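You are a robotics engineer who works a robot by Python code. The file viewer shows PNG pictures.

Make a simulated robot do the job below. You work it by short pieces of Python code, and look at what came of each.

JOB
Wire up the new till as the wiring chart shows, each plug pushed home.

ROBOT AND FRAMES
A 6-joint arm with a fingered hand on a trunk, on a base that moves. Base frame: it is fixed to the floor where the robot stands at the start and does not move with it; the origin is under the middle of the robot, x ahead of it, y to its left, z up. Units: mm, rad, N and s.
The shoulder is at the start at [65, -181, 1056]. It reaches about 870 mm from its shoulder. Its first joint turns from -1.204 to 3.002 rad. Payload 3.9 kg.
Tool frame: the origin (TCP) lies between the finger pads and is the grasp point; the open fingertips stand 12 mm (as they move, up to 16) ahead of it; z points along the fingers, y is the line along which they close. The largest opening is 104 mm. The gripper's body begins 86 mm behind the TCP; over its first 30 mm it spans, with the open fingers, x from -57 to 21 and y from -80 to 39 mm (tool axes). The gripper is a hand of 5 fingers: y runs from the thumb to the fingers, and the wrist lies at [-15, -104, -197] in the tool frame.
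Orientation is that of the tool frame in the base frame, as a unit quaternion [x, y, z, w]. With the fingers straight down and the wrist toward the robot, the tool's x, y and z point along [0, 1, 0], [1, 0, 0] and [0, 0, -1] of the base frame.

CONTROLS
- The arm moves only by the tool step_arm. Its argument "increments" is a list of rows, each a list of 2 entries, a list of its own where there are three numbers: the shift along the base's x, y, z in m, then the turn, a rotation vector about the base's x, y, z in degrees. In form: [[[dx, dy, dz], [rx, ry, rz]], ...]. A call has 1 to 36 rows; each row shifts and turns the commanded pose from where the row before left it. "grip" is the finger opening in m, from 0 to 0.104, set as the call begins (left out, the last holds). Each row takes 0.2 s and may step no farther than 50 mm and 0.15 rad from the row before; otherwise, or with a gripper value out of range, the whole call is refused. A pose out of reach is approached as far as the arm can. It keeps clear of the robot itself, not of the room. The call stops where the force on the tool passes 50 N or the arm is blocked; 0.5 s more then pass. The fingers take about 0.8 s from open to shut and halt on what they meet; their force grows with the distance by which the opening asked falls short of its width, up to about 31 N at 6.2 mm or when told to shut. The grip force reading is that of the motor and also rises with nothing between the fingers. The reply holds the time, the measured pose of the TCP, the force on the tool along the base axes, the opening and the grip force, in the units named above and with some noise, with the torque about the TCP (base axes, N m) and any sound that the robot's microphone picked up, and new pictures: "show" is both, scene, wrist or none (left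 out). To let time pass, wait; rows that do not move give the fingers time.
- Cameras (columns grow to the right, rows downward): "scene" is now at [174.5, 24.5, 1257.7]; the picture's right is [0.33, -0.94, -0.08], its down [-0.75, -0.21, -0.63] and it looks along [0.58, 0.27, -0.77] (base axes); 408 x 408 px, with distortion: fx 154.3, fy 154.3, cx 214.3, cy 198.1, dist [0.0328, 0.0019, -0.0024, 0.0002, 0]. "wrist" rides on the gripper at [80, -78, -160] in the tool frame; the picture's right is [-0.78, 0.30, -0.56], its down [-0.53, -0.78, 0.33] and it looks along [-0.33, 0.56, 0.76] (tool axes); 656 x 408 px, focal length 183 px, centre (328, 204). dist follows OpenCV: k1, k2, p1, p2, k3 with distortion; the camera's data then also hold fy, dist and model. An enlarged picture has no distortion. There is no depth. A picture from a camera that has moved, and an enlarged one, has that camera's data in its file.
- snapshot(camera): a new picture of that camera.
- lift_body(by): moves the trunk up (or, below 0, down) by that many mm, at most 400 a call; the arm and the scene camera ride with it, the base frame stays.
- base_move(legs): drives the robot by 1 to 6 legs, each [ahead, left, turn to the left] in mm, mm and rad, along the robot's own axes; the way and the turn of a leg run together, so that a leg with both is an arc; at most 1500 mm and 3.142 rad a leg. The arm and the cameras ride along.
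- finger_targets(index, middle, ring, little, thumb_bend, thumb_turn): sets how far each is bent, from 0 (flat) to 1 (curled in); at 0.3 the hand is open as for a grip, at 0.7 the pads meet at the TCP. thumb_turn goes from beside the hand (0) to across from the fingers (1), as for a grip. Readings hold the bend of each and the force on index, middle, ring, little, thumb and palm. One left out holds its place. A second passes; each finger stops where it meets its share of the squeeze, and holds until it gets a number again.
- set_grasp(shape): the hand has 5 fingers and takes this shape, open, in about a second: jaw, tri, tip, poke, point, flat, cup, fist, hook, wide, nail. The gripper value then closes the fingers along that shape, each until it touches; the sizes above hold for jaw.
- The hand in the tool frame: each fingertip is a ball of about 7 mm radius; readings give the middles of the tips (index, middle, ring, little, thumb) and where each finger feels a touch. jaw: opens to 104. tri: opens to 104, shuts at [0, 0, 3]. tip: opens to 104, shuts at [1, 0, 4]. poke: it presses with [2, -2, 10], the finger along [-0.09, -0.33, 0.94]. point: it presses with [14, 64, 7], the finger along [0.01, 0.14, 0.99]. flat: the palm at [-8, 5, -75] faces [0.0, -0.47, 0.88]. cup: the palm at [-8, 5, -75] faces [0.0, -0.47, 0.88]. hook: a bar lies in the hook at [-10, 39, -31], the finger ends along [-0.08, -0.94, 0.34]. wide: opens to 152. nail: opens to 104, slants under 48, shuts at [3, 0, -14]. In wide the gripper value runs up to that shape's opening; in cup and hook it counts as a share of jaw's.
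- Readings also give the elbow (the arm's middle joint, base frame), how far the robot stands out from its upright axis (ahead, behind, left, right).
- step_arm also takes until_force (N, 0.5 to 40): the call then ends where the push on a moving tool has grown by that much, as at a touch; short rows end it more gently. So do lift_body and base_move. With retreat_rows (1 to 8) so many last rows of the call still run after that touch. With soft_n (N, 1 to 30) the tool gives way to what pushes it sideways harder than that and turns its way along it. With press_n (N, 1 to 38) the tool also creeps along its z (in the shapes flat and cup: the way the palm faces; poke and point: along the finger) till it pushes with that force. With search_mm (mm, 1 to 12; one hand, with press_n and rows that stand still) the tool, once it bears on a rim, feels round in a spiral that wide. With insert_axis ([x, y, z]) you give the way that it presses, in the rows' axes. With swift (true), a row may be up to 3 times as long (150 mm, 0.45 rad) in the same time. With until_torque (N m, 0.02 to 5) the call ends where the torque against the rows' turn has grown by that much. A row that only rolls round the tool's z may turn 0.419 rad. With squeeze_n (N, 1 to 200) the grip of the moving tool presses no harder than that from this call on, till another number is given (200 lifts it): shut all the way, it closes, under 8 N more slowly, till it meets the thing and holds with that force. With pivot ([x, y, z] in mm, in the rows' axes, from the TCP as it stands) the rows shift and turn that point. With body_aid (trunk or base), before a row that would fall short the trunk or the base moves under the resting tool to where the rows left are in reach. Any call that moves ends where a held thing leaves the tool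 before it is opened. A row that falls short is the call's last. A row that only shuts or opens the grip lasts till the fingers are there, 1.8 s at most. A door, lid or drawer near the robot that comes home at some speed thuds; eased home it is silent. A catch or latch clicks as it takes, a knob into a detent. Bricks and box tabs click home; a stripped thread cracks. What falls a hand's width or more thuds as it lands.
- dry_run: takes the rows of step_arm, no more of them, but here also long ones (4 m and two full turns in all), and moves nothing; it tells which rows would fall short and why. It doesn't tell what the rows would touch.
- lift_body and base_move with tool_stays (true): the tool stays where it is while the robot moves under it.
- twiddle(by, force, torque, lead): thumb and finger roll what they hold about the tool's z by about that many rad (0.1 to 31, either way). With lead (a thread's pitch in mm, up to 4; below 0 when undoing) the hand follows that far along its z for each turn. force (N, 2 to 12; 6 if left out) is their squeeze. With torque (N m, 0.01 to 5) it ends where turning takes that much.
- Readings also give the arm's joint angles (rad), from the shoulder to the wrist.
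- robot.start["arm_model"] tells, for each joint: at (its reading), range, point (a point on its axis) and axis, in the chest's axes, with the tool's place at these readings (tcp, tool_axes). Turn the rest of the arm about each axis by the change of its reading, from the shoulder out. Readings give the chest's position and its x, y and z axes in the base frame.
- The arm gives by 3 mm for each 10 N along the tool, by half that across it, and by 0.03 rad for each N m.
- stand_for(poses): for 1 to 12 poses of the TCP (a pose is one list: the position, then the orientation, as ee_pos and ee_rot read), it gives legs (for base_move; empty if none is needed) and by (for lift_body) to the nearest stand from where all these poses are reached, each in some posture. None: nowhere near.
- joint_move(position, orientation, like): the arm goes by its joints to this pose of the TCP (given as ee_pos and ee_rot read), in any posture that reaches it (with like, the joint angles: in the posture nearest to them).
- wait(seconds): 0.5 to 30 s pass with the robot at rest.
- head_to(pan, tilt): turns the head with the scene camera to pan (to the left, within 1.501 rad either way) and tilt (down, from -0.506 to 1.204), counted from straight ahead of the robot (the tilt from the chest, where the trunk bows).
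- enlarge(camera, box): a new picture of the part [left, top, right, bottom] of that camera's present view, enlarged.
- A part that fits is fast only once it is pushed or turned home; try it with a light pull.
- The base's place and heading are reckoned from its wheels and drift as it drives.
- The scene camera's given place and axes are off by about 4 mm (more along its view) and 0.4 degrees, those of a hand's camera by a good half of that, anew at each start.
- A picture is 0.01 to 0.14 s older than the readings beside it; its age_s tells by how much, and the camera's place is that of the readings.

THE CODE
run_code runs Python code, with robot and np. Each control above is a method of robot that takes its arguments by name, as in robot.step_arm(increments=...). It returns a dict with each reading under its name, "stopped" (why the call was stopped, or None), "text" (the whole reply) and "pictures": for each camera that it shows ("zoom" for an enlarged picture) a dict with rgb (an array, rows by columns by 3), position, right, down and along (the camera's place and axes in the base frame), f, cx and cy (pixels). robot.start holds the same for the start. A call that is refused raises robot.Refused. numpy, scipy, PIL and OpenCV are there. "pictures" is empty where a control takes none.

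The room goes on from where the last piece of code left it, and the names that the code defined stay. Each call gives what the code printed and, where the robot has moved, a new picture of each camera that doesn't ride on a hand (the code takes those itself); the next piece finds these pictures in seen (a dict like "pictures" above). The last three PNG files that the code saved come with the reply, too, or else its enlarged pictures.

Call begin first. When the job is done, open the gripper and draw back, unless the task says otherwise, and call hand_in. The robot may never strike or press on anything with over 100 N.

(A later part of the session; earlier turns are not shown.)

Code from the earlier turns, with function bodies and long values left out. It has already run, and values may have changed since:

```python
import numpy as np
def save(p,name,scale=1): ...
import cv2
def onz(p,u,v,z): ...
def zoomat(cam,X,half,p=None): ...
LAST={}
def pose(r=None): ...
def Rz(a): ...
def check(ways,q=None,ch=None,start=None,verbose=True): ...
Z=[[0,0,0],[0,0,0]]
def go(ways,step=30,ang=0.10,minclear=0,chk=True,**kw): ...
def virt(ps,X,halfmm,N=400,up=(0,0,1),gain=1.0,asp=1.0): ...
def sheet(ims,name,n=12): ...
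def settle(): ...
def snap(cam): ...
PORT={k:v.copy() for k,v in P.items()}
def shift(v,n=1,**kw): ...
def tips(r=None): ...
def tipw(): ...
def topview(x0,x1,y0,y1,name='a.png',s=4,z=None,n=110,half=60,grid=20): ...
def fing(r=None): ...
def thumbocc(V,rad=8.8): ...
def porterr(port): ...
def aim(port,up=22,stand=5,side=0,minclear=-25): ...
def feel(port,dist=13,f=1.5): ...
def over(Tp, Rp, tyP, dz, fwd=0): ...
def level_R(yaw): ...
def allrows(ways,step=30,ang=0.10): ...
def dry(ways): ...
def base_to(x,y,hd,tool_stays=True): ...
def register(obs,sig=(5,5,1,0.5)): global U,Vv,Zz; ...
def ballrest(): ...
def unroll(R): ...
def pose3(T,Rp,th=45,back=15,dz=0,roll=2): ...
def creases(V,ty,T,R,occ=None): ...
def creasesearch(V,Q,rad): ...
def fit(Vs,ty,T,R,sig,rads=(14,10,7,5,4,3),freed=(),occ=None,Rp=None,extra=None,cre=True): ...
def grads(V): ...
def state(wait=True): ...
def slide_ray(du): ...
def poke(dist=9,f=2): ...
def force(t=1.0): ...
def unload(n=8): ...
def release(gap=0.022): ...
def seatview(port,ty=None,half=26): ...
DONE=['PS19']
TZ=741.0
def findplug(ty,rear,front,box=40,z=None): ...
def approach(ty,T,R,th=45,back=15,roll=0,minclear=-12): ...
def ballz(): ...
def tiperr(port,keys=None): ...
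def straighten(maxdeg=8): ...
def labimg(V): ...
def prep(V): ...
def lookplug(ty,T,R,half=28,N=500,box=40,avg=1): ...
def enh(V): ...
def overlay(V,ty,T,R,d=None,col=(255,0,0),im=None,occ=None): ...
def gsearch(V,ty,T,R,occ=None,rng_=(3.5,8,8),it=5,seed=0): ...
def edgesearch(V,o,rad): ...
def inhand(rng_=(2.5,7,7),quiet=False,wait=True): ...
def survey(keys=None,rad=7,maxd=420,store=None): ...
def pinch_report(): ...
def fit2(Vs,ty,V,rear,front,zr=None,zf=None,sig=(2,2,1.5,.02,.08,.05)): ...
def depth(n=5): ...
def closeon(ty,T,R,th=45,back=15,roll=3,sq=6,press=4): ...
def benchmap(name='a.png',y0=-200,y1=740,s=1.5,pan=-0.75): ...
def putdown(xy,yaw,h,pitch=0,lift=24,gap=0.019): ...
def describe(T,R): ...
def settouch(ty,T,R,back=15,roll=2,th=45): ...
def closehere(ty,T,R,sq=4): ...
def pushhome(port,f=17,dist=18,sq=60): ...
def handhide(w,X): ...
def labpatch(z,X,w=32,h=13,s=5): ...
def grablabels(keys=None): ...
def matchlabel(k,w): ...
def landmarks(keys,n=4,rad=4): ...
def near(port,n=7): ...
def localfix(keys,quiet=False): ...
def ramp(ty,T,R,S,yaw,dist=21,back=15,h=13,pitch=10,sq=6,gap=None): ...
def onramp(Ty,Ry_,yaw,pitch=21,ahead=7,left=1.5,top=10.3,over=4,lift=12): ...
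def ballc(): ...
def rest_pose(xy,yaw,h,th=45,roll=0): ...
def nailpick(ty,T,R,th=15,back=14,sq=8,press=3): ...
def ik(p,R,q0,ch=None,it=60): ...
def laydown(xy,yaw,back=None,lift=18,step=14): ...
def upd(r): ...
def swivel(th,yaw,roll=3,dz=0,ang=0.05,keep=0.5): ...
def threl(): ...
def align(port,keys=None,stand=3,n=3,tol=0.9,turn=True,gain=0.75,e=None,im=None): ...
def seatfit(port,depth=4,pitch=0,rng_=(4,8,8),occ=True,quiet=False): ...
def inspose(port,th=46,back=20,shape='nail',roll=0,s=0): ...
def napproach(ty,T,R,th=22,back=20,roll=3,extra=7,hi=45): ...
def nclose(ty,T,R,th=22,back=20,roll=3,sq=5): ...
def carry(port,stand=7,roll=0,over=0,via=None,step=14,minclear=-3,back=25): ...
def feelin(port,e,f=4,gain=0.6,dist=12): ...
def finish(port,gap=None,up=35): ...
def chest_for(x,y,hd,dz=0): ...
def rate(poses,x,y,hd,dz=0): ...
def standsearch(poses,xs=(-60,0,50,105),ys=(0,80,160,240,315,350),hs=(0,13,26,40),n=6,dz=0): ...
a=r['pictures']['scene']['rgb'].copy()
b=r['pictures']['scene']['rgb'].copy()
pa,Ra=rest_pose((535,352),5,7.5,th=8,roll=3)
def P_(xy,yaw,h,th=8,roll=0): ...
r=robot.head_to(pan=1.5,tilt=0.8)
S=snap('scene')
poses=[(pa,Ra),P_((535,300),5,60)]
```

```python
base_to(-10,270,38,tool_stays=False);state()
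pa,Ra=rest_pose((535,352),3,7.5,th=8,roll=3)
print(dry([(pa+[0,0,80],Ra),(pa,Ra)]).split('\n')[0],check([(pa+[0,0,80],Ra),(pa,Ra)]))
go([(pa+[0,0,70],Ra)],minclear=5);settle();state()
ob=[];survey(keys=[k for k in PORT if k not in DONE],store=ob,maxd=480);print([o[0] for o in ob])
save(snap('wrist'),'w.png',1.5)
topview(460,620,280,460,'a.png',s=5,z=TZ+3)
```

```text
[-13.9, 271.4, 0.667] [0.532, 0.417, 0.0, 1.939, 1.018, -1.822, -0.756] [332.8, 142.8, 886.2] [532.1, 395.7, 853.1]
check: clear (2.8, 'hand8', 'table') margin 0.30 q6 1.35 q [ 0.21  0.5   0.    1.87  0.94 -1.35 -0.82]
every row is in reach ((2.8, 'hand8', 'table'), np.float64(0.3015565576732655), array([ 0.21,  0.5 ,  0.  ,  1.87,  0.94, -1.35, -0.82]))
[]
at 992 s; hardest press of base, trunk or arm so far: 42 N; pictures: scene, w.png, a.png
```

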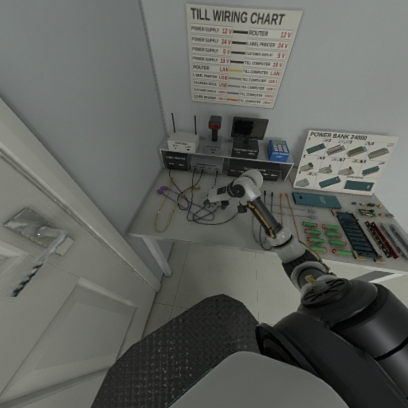

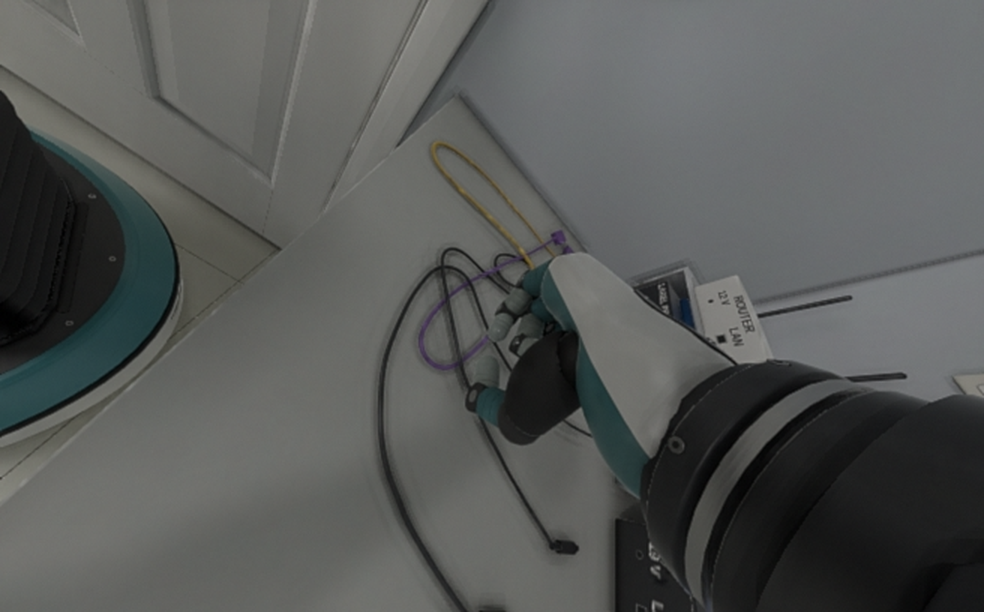

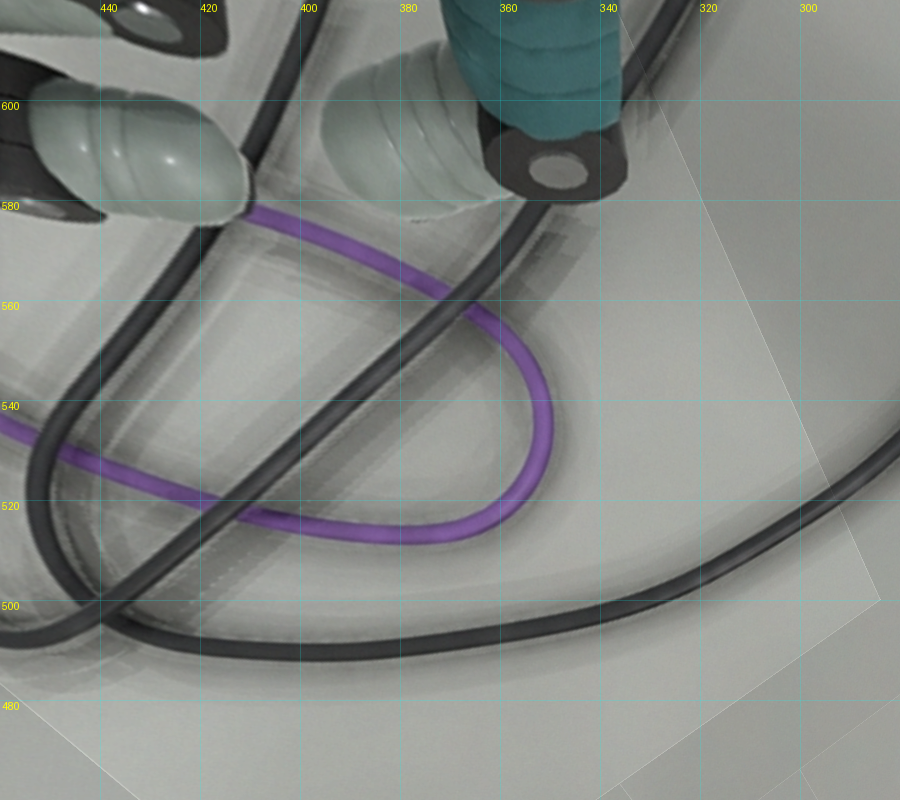

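```python
pa,Ra=rest_pose((535,351.5),0,7.5,th=5,roll=5)
go([(pa+[0,0,14],Ra)],minclear=-3);settle();state()
go((pa+[0,0,4]-Ra[:,1]*tips().mean(0)[1],Ra),chk=False)
r=shift([0,0,-9],9,until_force=2.5)
r=upd(robot.step_arm(increments=[Z]*2,press_n=3,insert_axis=[0,0,-1]))
r=upd(robot.step_arm(increments=[Z]*4,grip=0.0,squeeze_n=8,press_n=3,insert_axis=[0,0,-1]));fing();state(False);print(ballz())
def pinchview(half=26,N=500):
    p,Rm=pose();X=p+Rm@tips().mean(0);return enh(prep(virt(zoomat('wrist',X,40),X,half,N)))
im0=pinchview()
shift([0,0,4],4);fing();shift([0,0,10],2,hold=1);state();fing()
sheet([im0,pinchview()],'a.png')
```

```text
>> 995.9 stopped in row 7: the force on the tool changed by as much as was asked; the commanded pos {}
t 999.2 gap 0.0 gf 7.5 ff [0.0, 0.0, 0.0, 0.0, 0.7, 0.0] tips [[7.2, 4.2, -12.4], [3.9, -9.9, -14.5]] touch None [5.1, -9.7, -6.5]
[5.6, 6.8]
t 1000.3 gap 0.0 gf 7.8 ff [0.1, 0.0, 0.0, 0.1, 0.0, 0.0] tips [[7.2, 4.2, -12.4], [4.6, -9.2, -14.3]] touch None None
t 1001.5 gap 0.0 gf 8.4 ff [0.0, 0.1, 0.1, 0.0, 0.1, 0.0] tips [[7.2, 4.2, -12.4], [4.6, -9.2, -14.3]] touch None None
at 1002 s; hardest press of base, trunk or arm so far: 42 N; pictures: scene, a.png
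```

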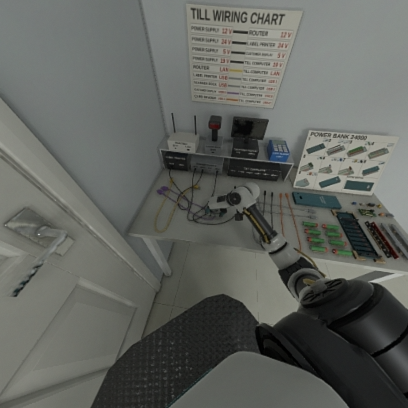

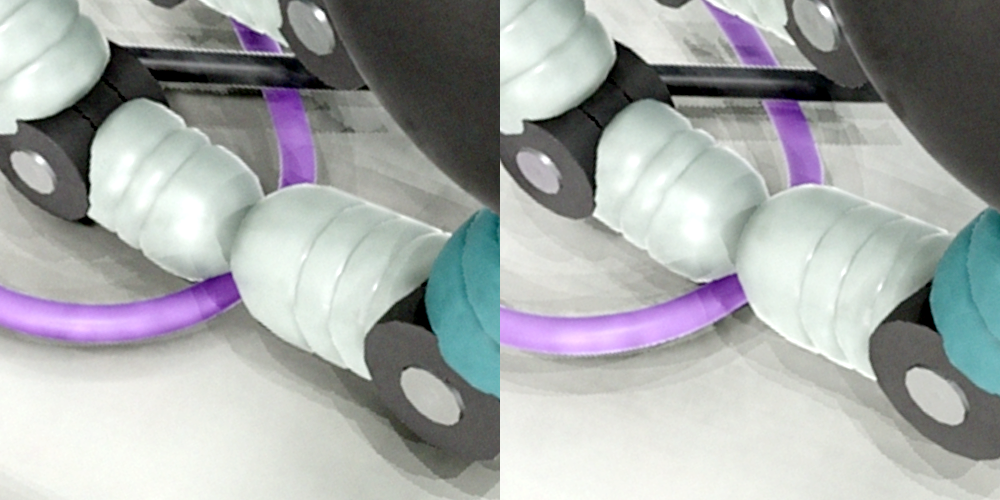

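```python
upd(robot.step_arm(increments=[Z]*2,grip=0.0,squeeze_n=25));fing()
shift([0,0,20],3,hold=1);state();fing();print(ballz(),LAST['wrist_force']);im0=pinchview(40)
r=shift([0,-50,10],8,until_force=5);state();fing();print(force(0.6));im1=pinchview(40)
sheet([im0,im1],'a.png');benchmap('b.png',y0=100,y1=740,s=2,pan=-0.5)
```

```text
t 1003.8 gap 0.0 gf 24.8 ff [0.1, 0.0, 0.1, 0.0, 0.0, 0.1] tips [[3.8, 3.9, -14.3], [2.1, -9.3, -13.9]] touch None None
t 1005.3 gap 0.0 gf 24.9 ff [0.0, 0.1, 0.0, 0.1, 0.1, 0.1] tips [[3.8, 3.9, -14.3], [2.1, -9.3, -13.9]] touch None None
[39.8, 38.5] [0.0, 0.8, 0.6]
t 1008.2 gap 0.0 gf 24.3 ff [0.0, 0.1, 0.0, 0.1, 0.1, 0.1] tips [[3.8, 3.9, -14.3], [2.1, -9.3, -13.9]] touch None None
[ 0.15 -0.02 -0.36]
at 1010 s; hardest press of base, trunk or arm so far: 42 N; pictures: scene, a.png, b.png
```

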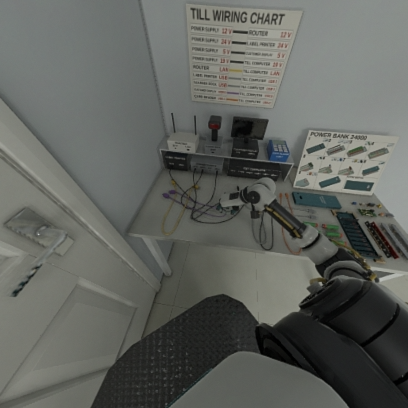

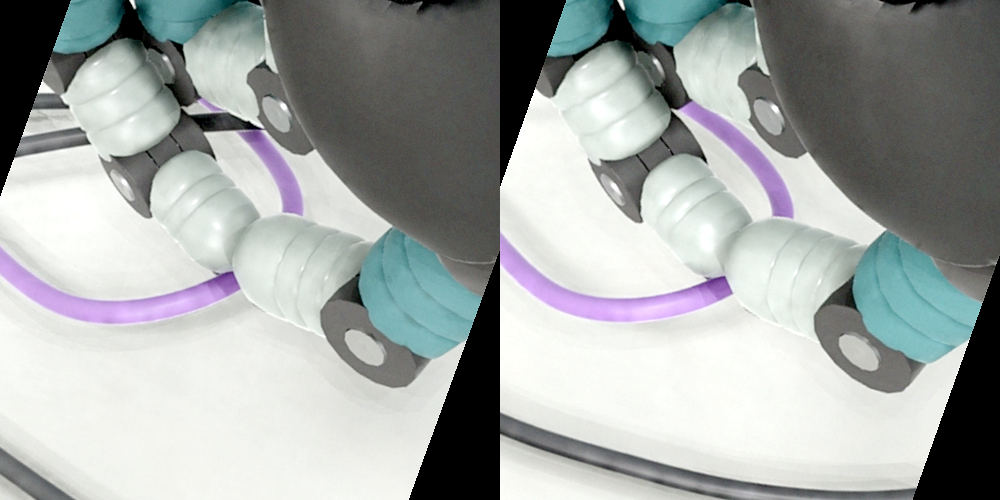

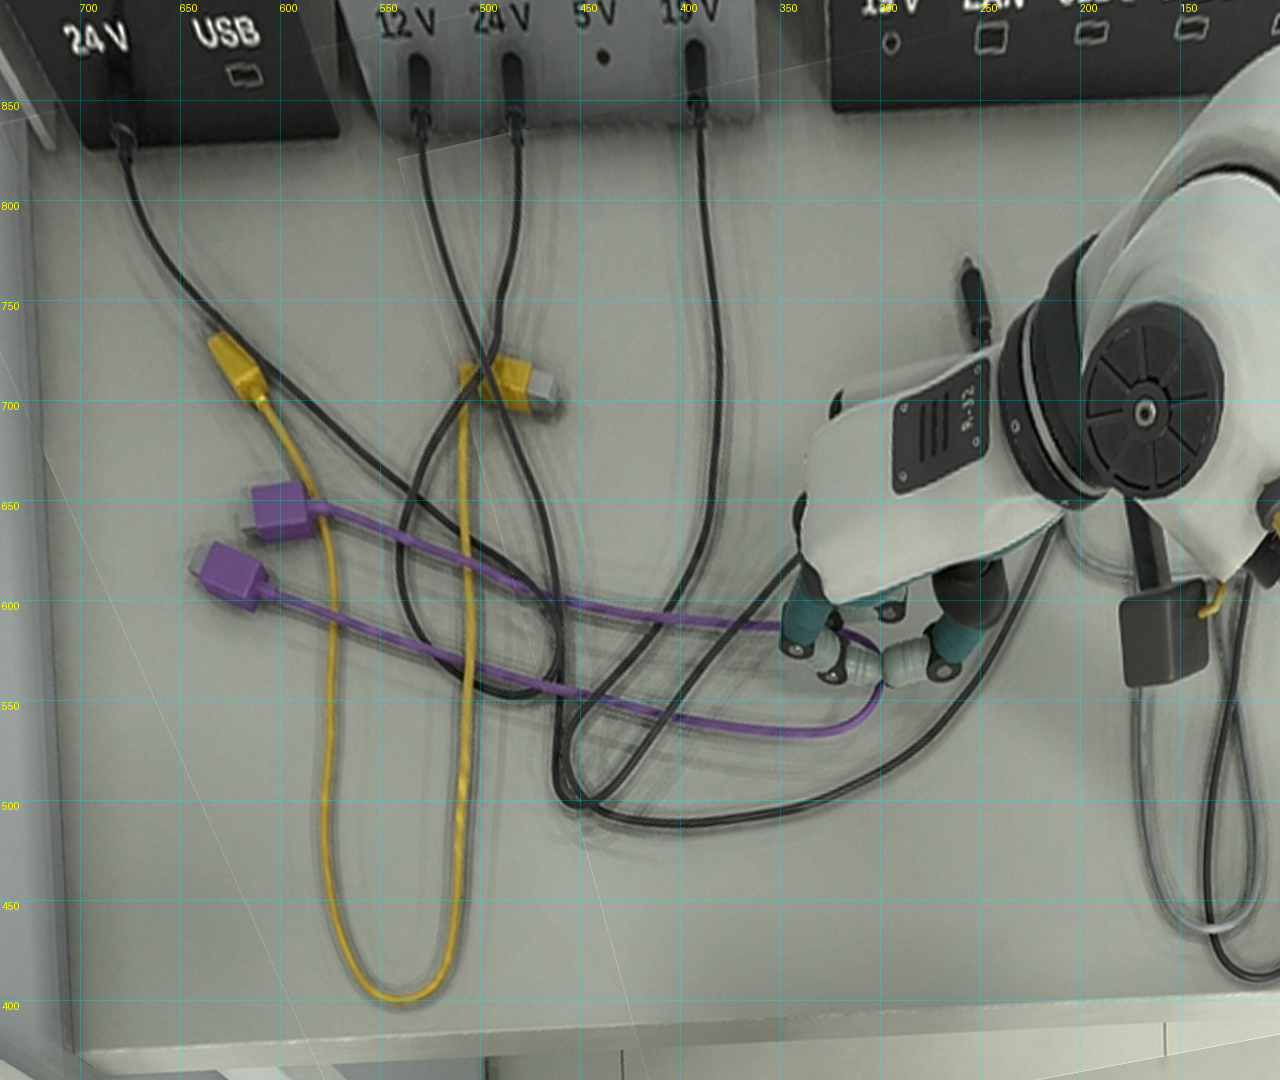

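```python
ways=[P_((535,250),0,120,th=5,roll=5),P_((535,215),0,175,th=5,roll=5)]
print(dry(ways).split('\n')[0],check(ways))
r=go(ways,step=10,until_force=5);state();print(force(0.6));im1=pinchview(40)
sheet([im1],'a.png');benchmap('b.png',y0=100,y1=740,s=2,pan=-0.5)
```

```text
IK fail at [538.86 251.25 846.74] [-0.11  1.3   0.    2.07  1.52 -0.82 -0.57] None
would fall short: row 1, 2 (row 1: the arm can't take that pose from this posture; short by 22.0 mm and 0.0 rad; the last pose is in reach with the trunk moved by 100.0 mm; with body_aid the robot looks for a place from which the rows are in reach) None
IK fail at [538.86 251.25 846.74] [-0.11  1.3   0.    2.07  1.52 -0.82 -0.57] None
Traceback (most recent call last):
  File "code166", line 4, in <module>
    r=go(ways,step=10,until_force=5);state();print(force(0.6));im1=pinchview(40)
  File "code14", line 55, in go
    check(ways);raise RuntimeError('check failed')
                ^^^^^^^^^^^^^^^^^^^^^^^^^^^^^^^^^^
RuntimeError: check failed
at 1010 s; hardest press of base, trunk or arm so far: 42 N; pictures: scene
```

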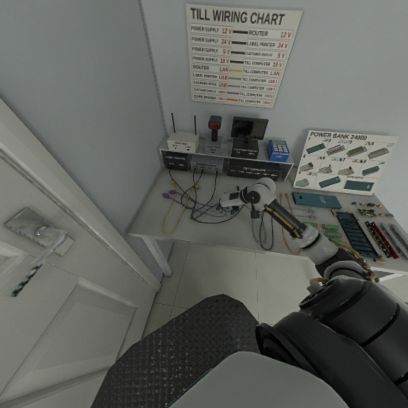

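```python
def base_rel(dx,dy,**kw):
    h=LAST['robot x, y, heading'][2];d=Rz(-h)@np.array([dx,dy,0.]);r=upd(robot.base_move(legs=[[float(d[0]),float(d[1]),0]],**kw));print(r['robot x, y, heading'],r['ee_pos'],r['wrist_force']);return r
r=upd(robot.lift_body(by=110,until_force=5));print(r['ee_pos'],r['wrist_force'])
base_rel(0,-70,until_force=5);state();print(force(0.6))
sheet([pinchview(40)],'a.png');benchmap('b.png',y0=100,y1=740,s=2,pan=-0.4)
```

```text
[543.4, 302.4, 888.1] [0.6, 0.2, -0.6]
[-10.7, 203.0, 0.672] [543.1, 232.6, 887.9] [-0.1, 0.6, -0.6]
[0.23 0.11 0.01]
at 1021 s; hardest press of base, trunk or arm so far: 42 N; pictures: scene, a.png, b.png
```

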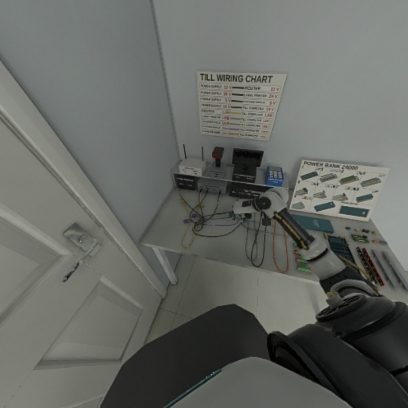

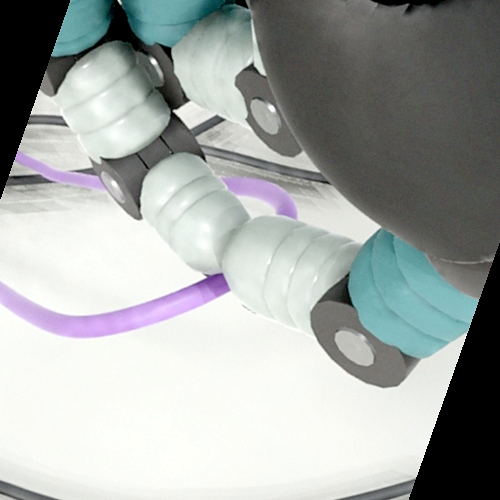

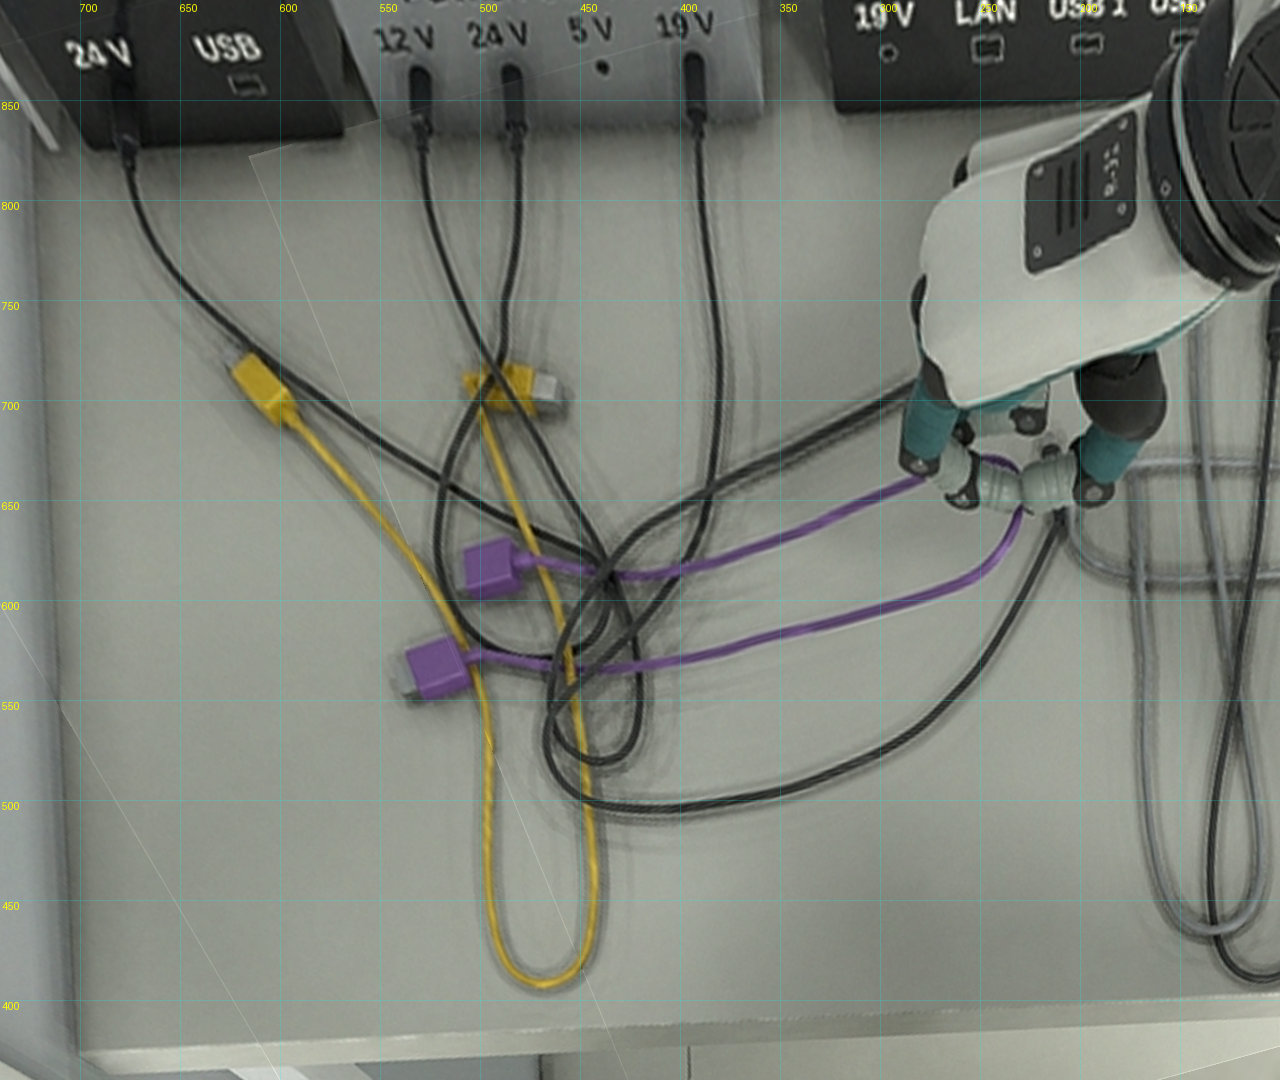

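```python
r=upd(robot.lift_body(by=80,until_force=5));print(r['ee_pos'],r['wrist_force'])
base_rel(0,-50,until_force=5);state();print(force(0.6))
benchmap('b.png',y0=60,y1=700,s=2,pan=-0.3)
```

```text
[541.5, 233.7, 966.5] [0.6, 0.9, -0.6]
[-9.3, 154.6, 0.666] [544.9, 183.2, 966.6] [-0.5, 1.0, -1.1]
[ 0.64  0.22 -0.4 ]
at 1031 s; hardest press of base, trunk or arm so far: 42 N; pictures: scene, b.png
```

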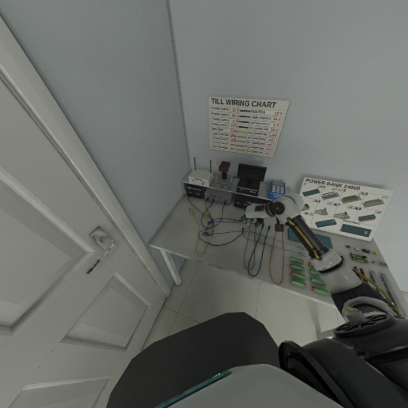

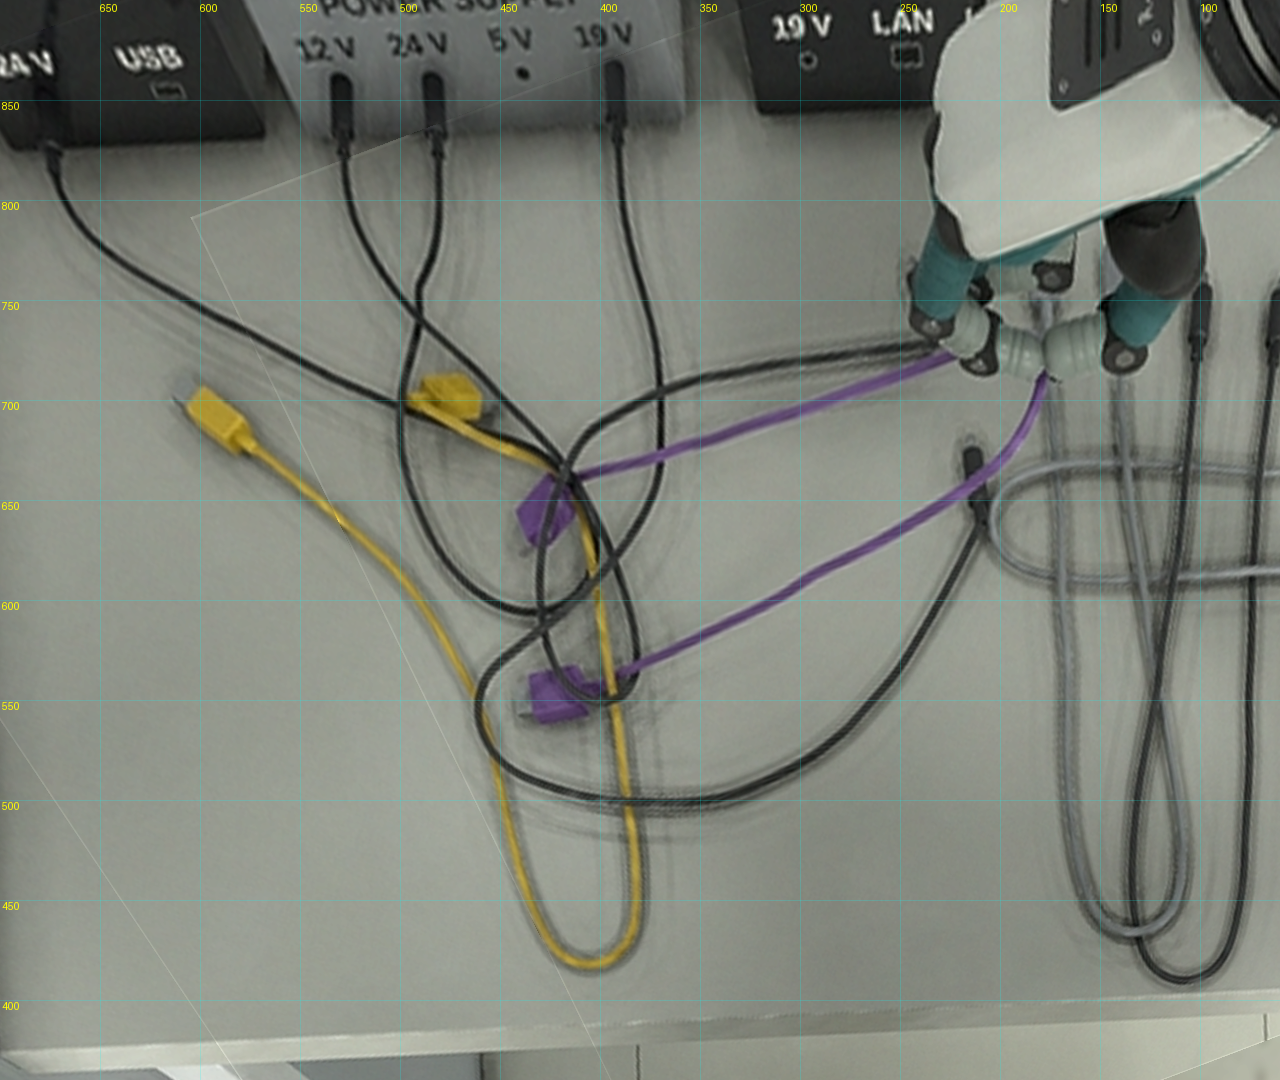

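```python
base_rel(0,-80,until_force=4);state();print(force(0.6))
benchmap('b.png',y0=0,y1=680,s=2,pan=-0.3)
save(snap('wrist'),'w.png',1.5)
```

```text
[-8.5, 76.2, 0.671] [545.4, 103.0, 967.4] [0.3, 0.4, -0.5]
[ 0.77  1.38 -0.77]
at 1036 s; hardest press of base, trunk or arm so far: 42 N; pictures: scene, b.png, w.png
```

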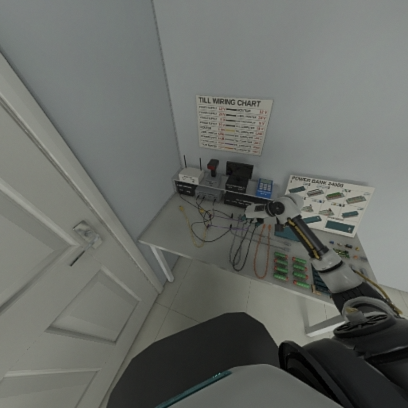

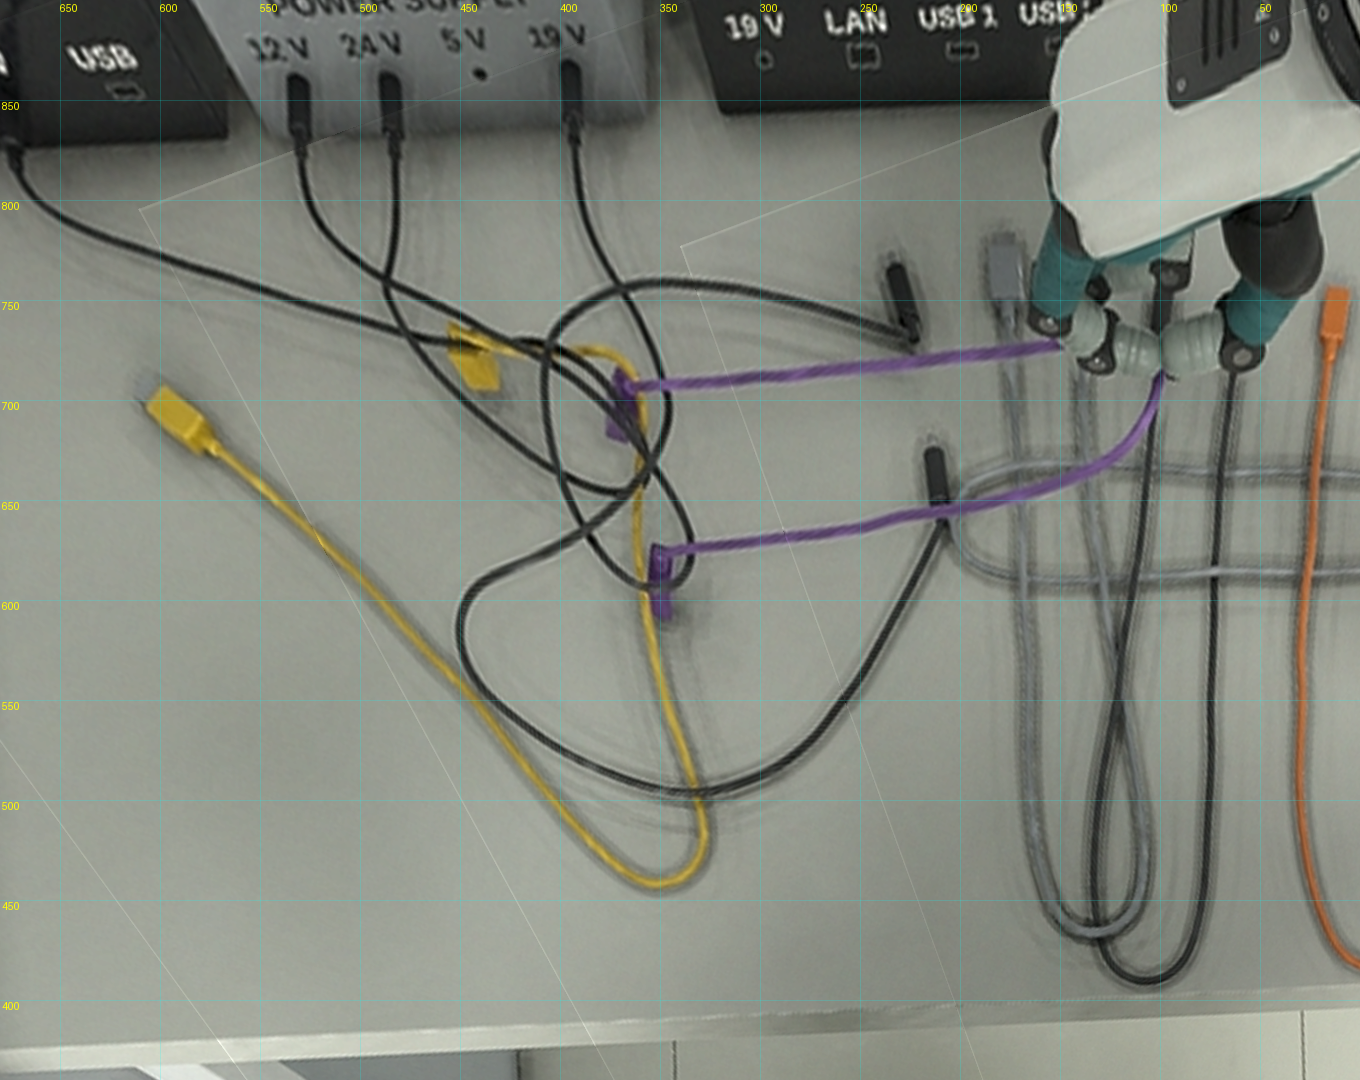

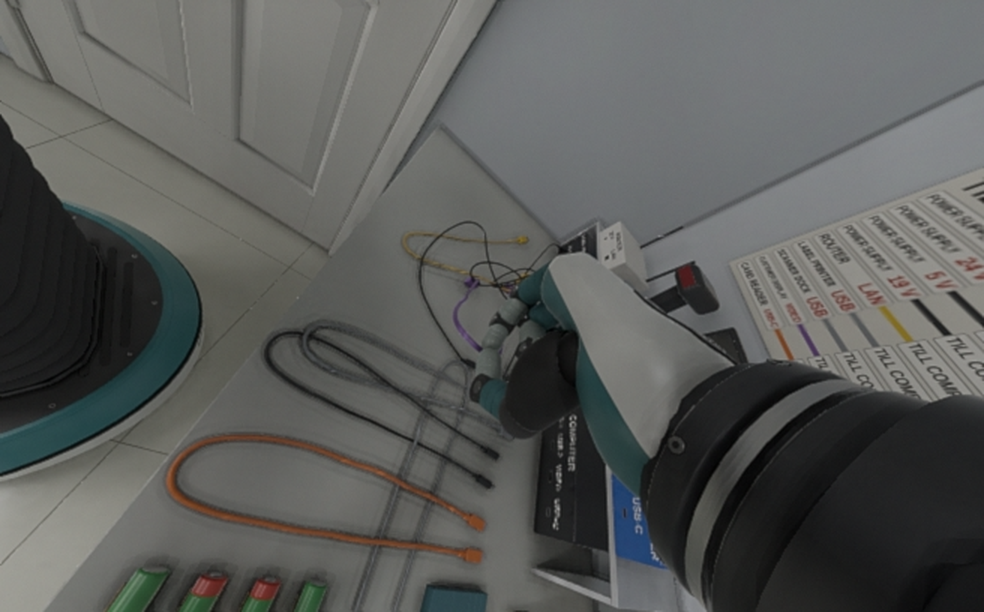

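```python
S=snap('scene');w=snap('wrist')
X=np.array([590,355,810.])
a=enh(prep(virt(zoomat('scene',X,34,S),X,130,640)))
b=enh(prep(virt(zoomat('wrist',X,54,w),X,130,640)))
sheet([a,b],'a.png')
```

```text
at 1036 s; hardest press of base, trunk or arm so far: 42 N; pictures: a.png
```

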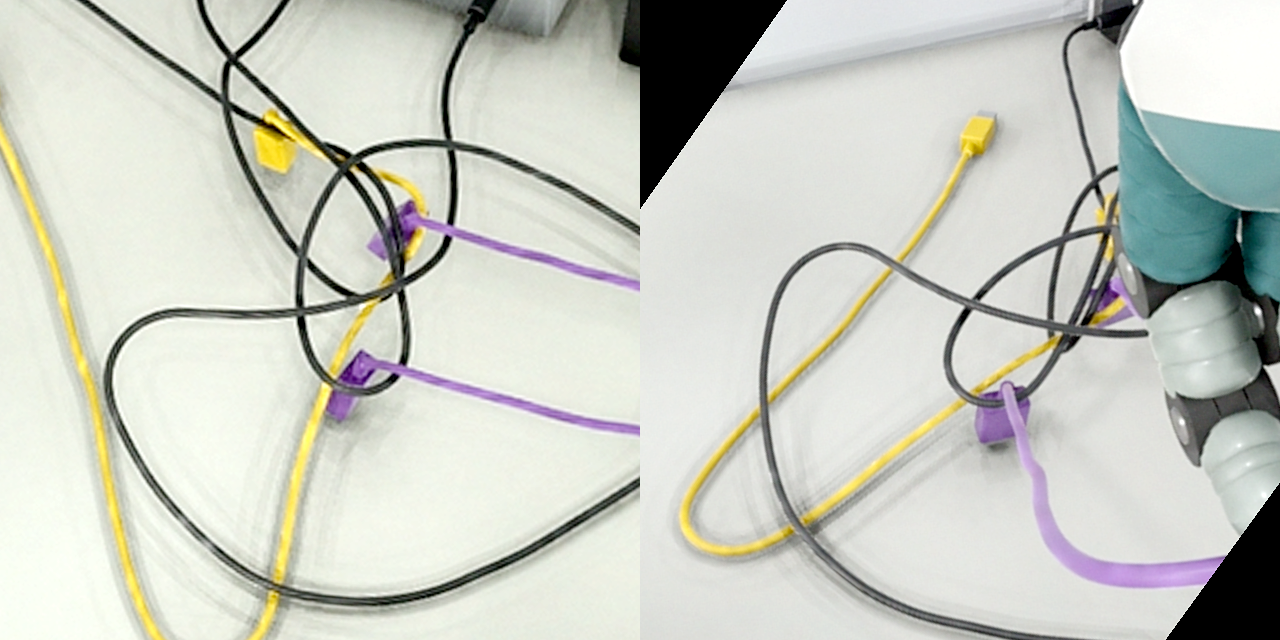

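```python
ways=[P_((560,190),0,320,th=25,roll=0),P_((570,280),5,400,th=35,roll=0)]
print(dry(ways).split('\n')[0],check(ways))
r=go(ways,step=10,ang=0.05,until_force=4);state();print(force(0.6))
S=snap('scene');w=snap('wrist')
X=np.array([590,345,830.])
a=enh(prep(virt(zoomat('scene',X,44,S),X,170,640)))
b=enh(prep(virt(zoomat('wrist',X,70,w),X,170,640)))
sheet([a,b],'a.png')
```

```text
check: clear (251.3, 'hand8', 'table') margin 0.37 q6 1.34 q [ 0.63 -0.03  0.    1.84  0.23 -1.64 -1.08]
every row is in reach ((251.3, 'hand8', 'table'), np.float64(0.36623118053496095), array([ 0.63, -0.03,  0.  ,  1.84,  0.23, -1.64, -1.08]))
[ 0.2   0.19 -0.92]
at 1047 s; hardest press of base, trunk or arm so far: 42 N; pictures: scene, a.png
```

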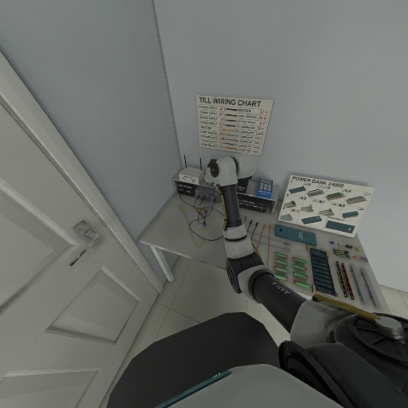

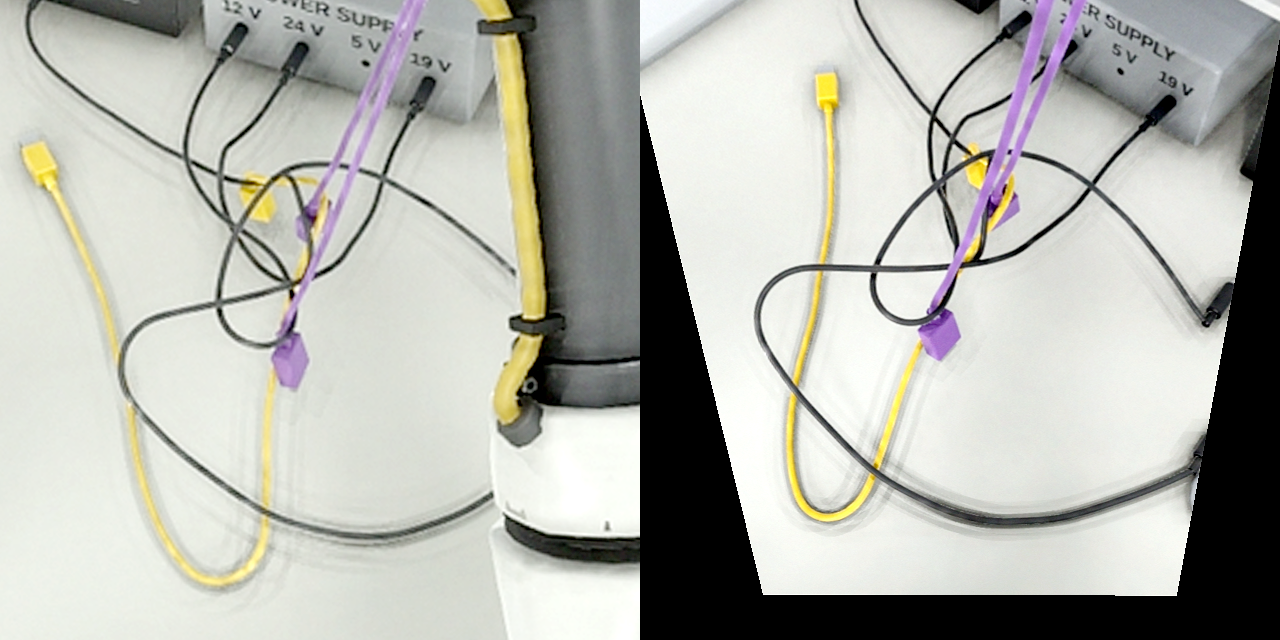

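```python
ways=[P_((640,400),15,430,th=35,roll=0)]
print(dry(ways).split('\n')[0],check(ways))
base_rel(0,100,until_force=4)
print(dry(ways).split('\n')[0],check(ways))
r=go(ways,step=10,ang=0.05,until_force=4);state();print(force(0.6))
def twoview(X,half=170):
    S=snap('scene');w=snap('wrist');X=np.array(X,float)
    a=enh(prep(virt(zoomat('scene',X,min(200,1.45*154*half/np.linalg.norm(X-S['position'])),S),X,half,640)))
    b=enh(prep(virt(zoomat('wrist',X,min(200,1.3*183*half/np.linalg.norm(X-w['position'])),w),X,half,640)))
    sheet([a,b],'a.png')
twoview([610,380,840])
```

```text
check: clear (225.3, 'hand8', 'scan') margin 0.34 q6 1.39 q [ 1.04 -0.07  0.    1.14  0.33 -1.39 -1.26]
every row is in reach ((225.3, 'hand8', 'scan'), np.float64(0.33533514227424893), array([ 1.04, -0.07,  0.  ,  1.14,  0.33, -1.39, -1.26]))
[-7.4, 172.5, 0.675] [582.4, 383.0, 1129.2] [-0.2, 0.1, -0.2]
check: clear (225.2, 'hand8', 'scan') margin 0.38 q6 1.59 q [ 0.85  0.13  0.    1.52  0.51 -1.59 -1.21]
every row is in reach ((225.2, 'hand8', 'scan'), np.float64(0.3799710515610324), array([ 0.85,  0.13,  0.  ,  1.52,  0.51, -1.59, -1.21]))
[ 0.27  0.19 -0.87]
at 1055 s; hardest press of base, trunk or arm so far: 42 N; pictures: scene, a.png
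```

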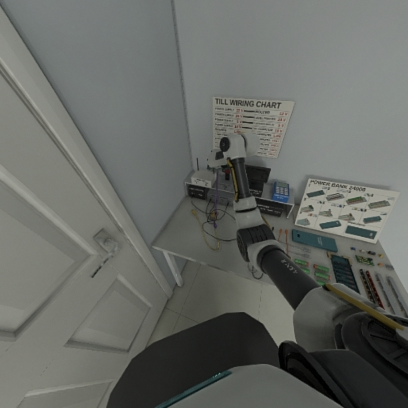

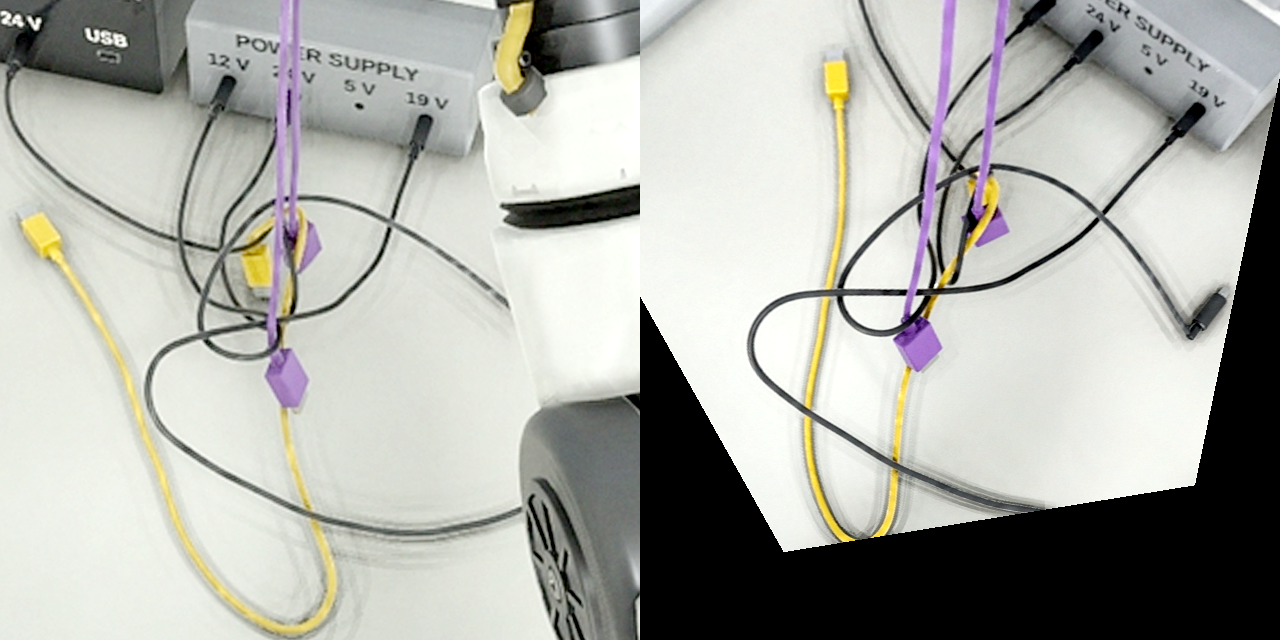

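```python
ways=[P_((620,400),15,500,th=35,roll=0)]
print(dry(ways).split('\n')[0],check(ways))
r=go(ways,step=10,ang=0.05,until_force=3);state();print(force(0.6))
twoview([620,400,880])
```

```text
check: clear (243.4, 'hand8', 'scan') margin 0.26 q6 1.64 q [ 0.96  0.1   0.    1.59  0.49 -1.75 -1.14]
every row is in reach ((243.4, 'hand8', 'scan'), np.float64(0.25962991280279857), array([ 0.96,  0.1 ,  0.  ,  1.59,  0.49, -1.75, -1.14]))
[ 0.12 -0.07 -0.8 ]
at 1060 s; hardest press of base, trunk or arm so far: 42 N; pictures: scene, a.png
```

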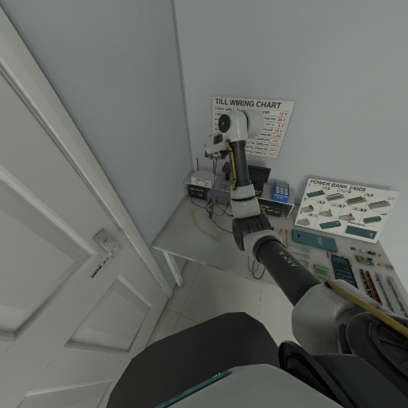

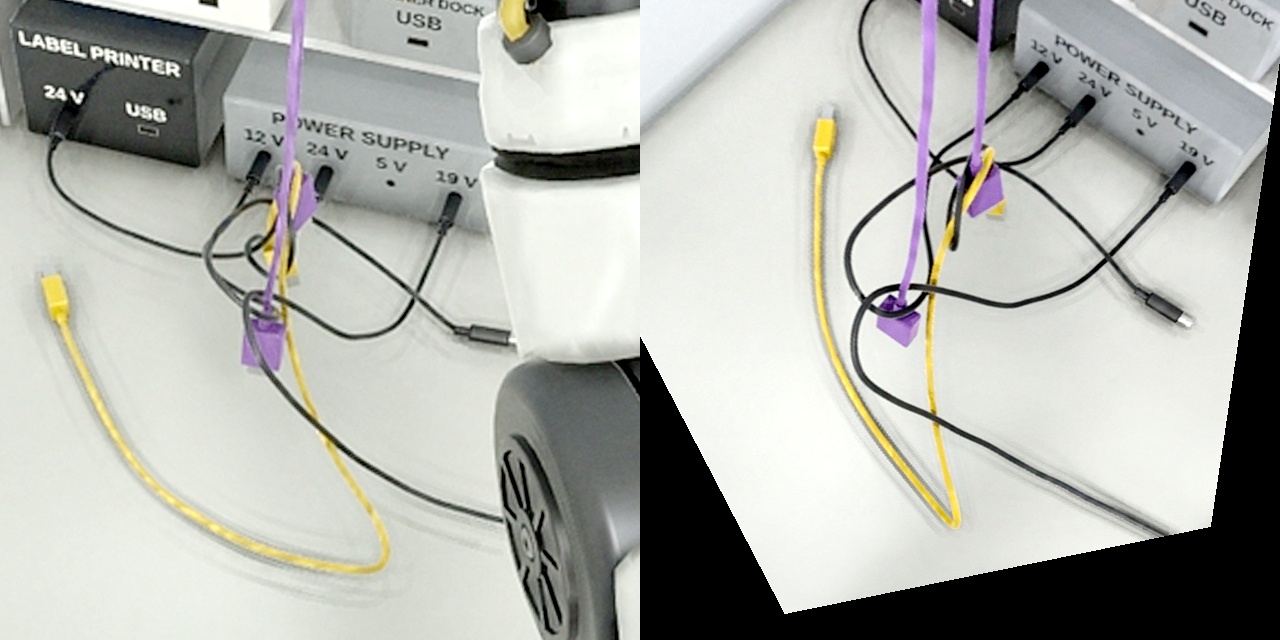

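```python
for yw in (60,80,-40,-60):
    ways=[P_((640,420),yw,470,th=30,roll=0)];print(yw,dry(ways).split('\n')[0][:60],check(ways,verbose=False))
ways=[P_((670,440),70,470,th=30,roll=0)]
print(dry(ways).split('\n')[0])
r=go(ways,step=15,ang=0.14,until_force=3);state();print(force(0.6))
twoview([650,420,850],150)
```

```text
60 every row is in reach ((223.3, 'hand8', 'scan'), np.float64(0.14492378201453904), array([ 1.39,  0.19,  0.  ,  0.63,  0.89, -1.85, -1.98]))
80 would fall short: row 3 (row 3: the arm is stretched; short  None
-40 every row is in reach ((210.4, 'wristcap', 'wall'), np.float64(0.21410456881804338), array([ 1.  , -0.19,  0.  ,  1.25, -0.45, -1.51, -0.42]))
-60 every row is in reach ((169.6, 'wristcap', 'wall'), np.float64(0.17340875737342232), array([ 1.08, -0.23,  0.  ,  1.03, -0.71, -1.53, -0.06]))
would fall short: row 3 (row 3: the arm is stretched; short by 17.0 mm and 0.227 rad; no clear posture reaches the last pose from here; it does with the base 100.0 mm ahead and 0.0 to the left; it does with the tool turned by [0.244, -0.419, -0.192] rad about the base axes; with body_aid the robot looks for a place from which the rows are in reach)
IK fail at [ 665.03  439.66 1205.26] [ 1.39  0.18  0.    0.66  0.86 -1.77 -1.9 ] None
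Traceback (most recent call last):
  File "code174", line 6, in <module>
    r=go(ways,step=15,ang=0.14,until_force=3);state();print(force(0.6))
  File "code14", line 55, in go
    check(ways);raise RuntimeError('check failed')
                ^^^^^^^^^^^^^^^^^^^^^^^^^^^^^^^^^^
RuntimeError: check failed
at 1060 s; hardest press of base, trunk or arm so far: 42 N; pictures: scene
```

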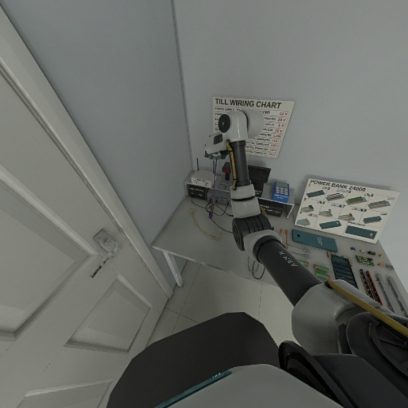

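```python
ways=[P_((660,430),55,440,th=35,roll=0)]
print(dry(ways).split('\n')[0])
r=go(ways,step=15,ang=0.14,until_force=3);state();print(force(0.6))
twoview([650,420,840],150)
```

```text
every row is in reach
[-0.36 -0.14 -0.86]
at 1065 s; hardest press of base, trunk or arm so far: 42 N; pictures: scene, a.png
```

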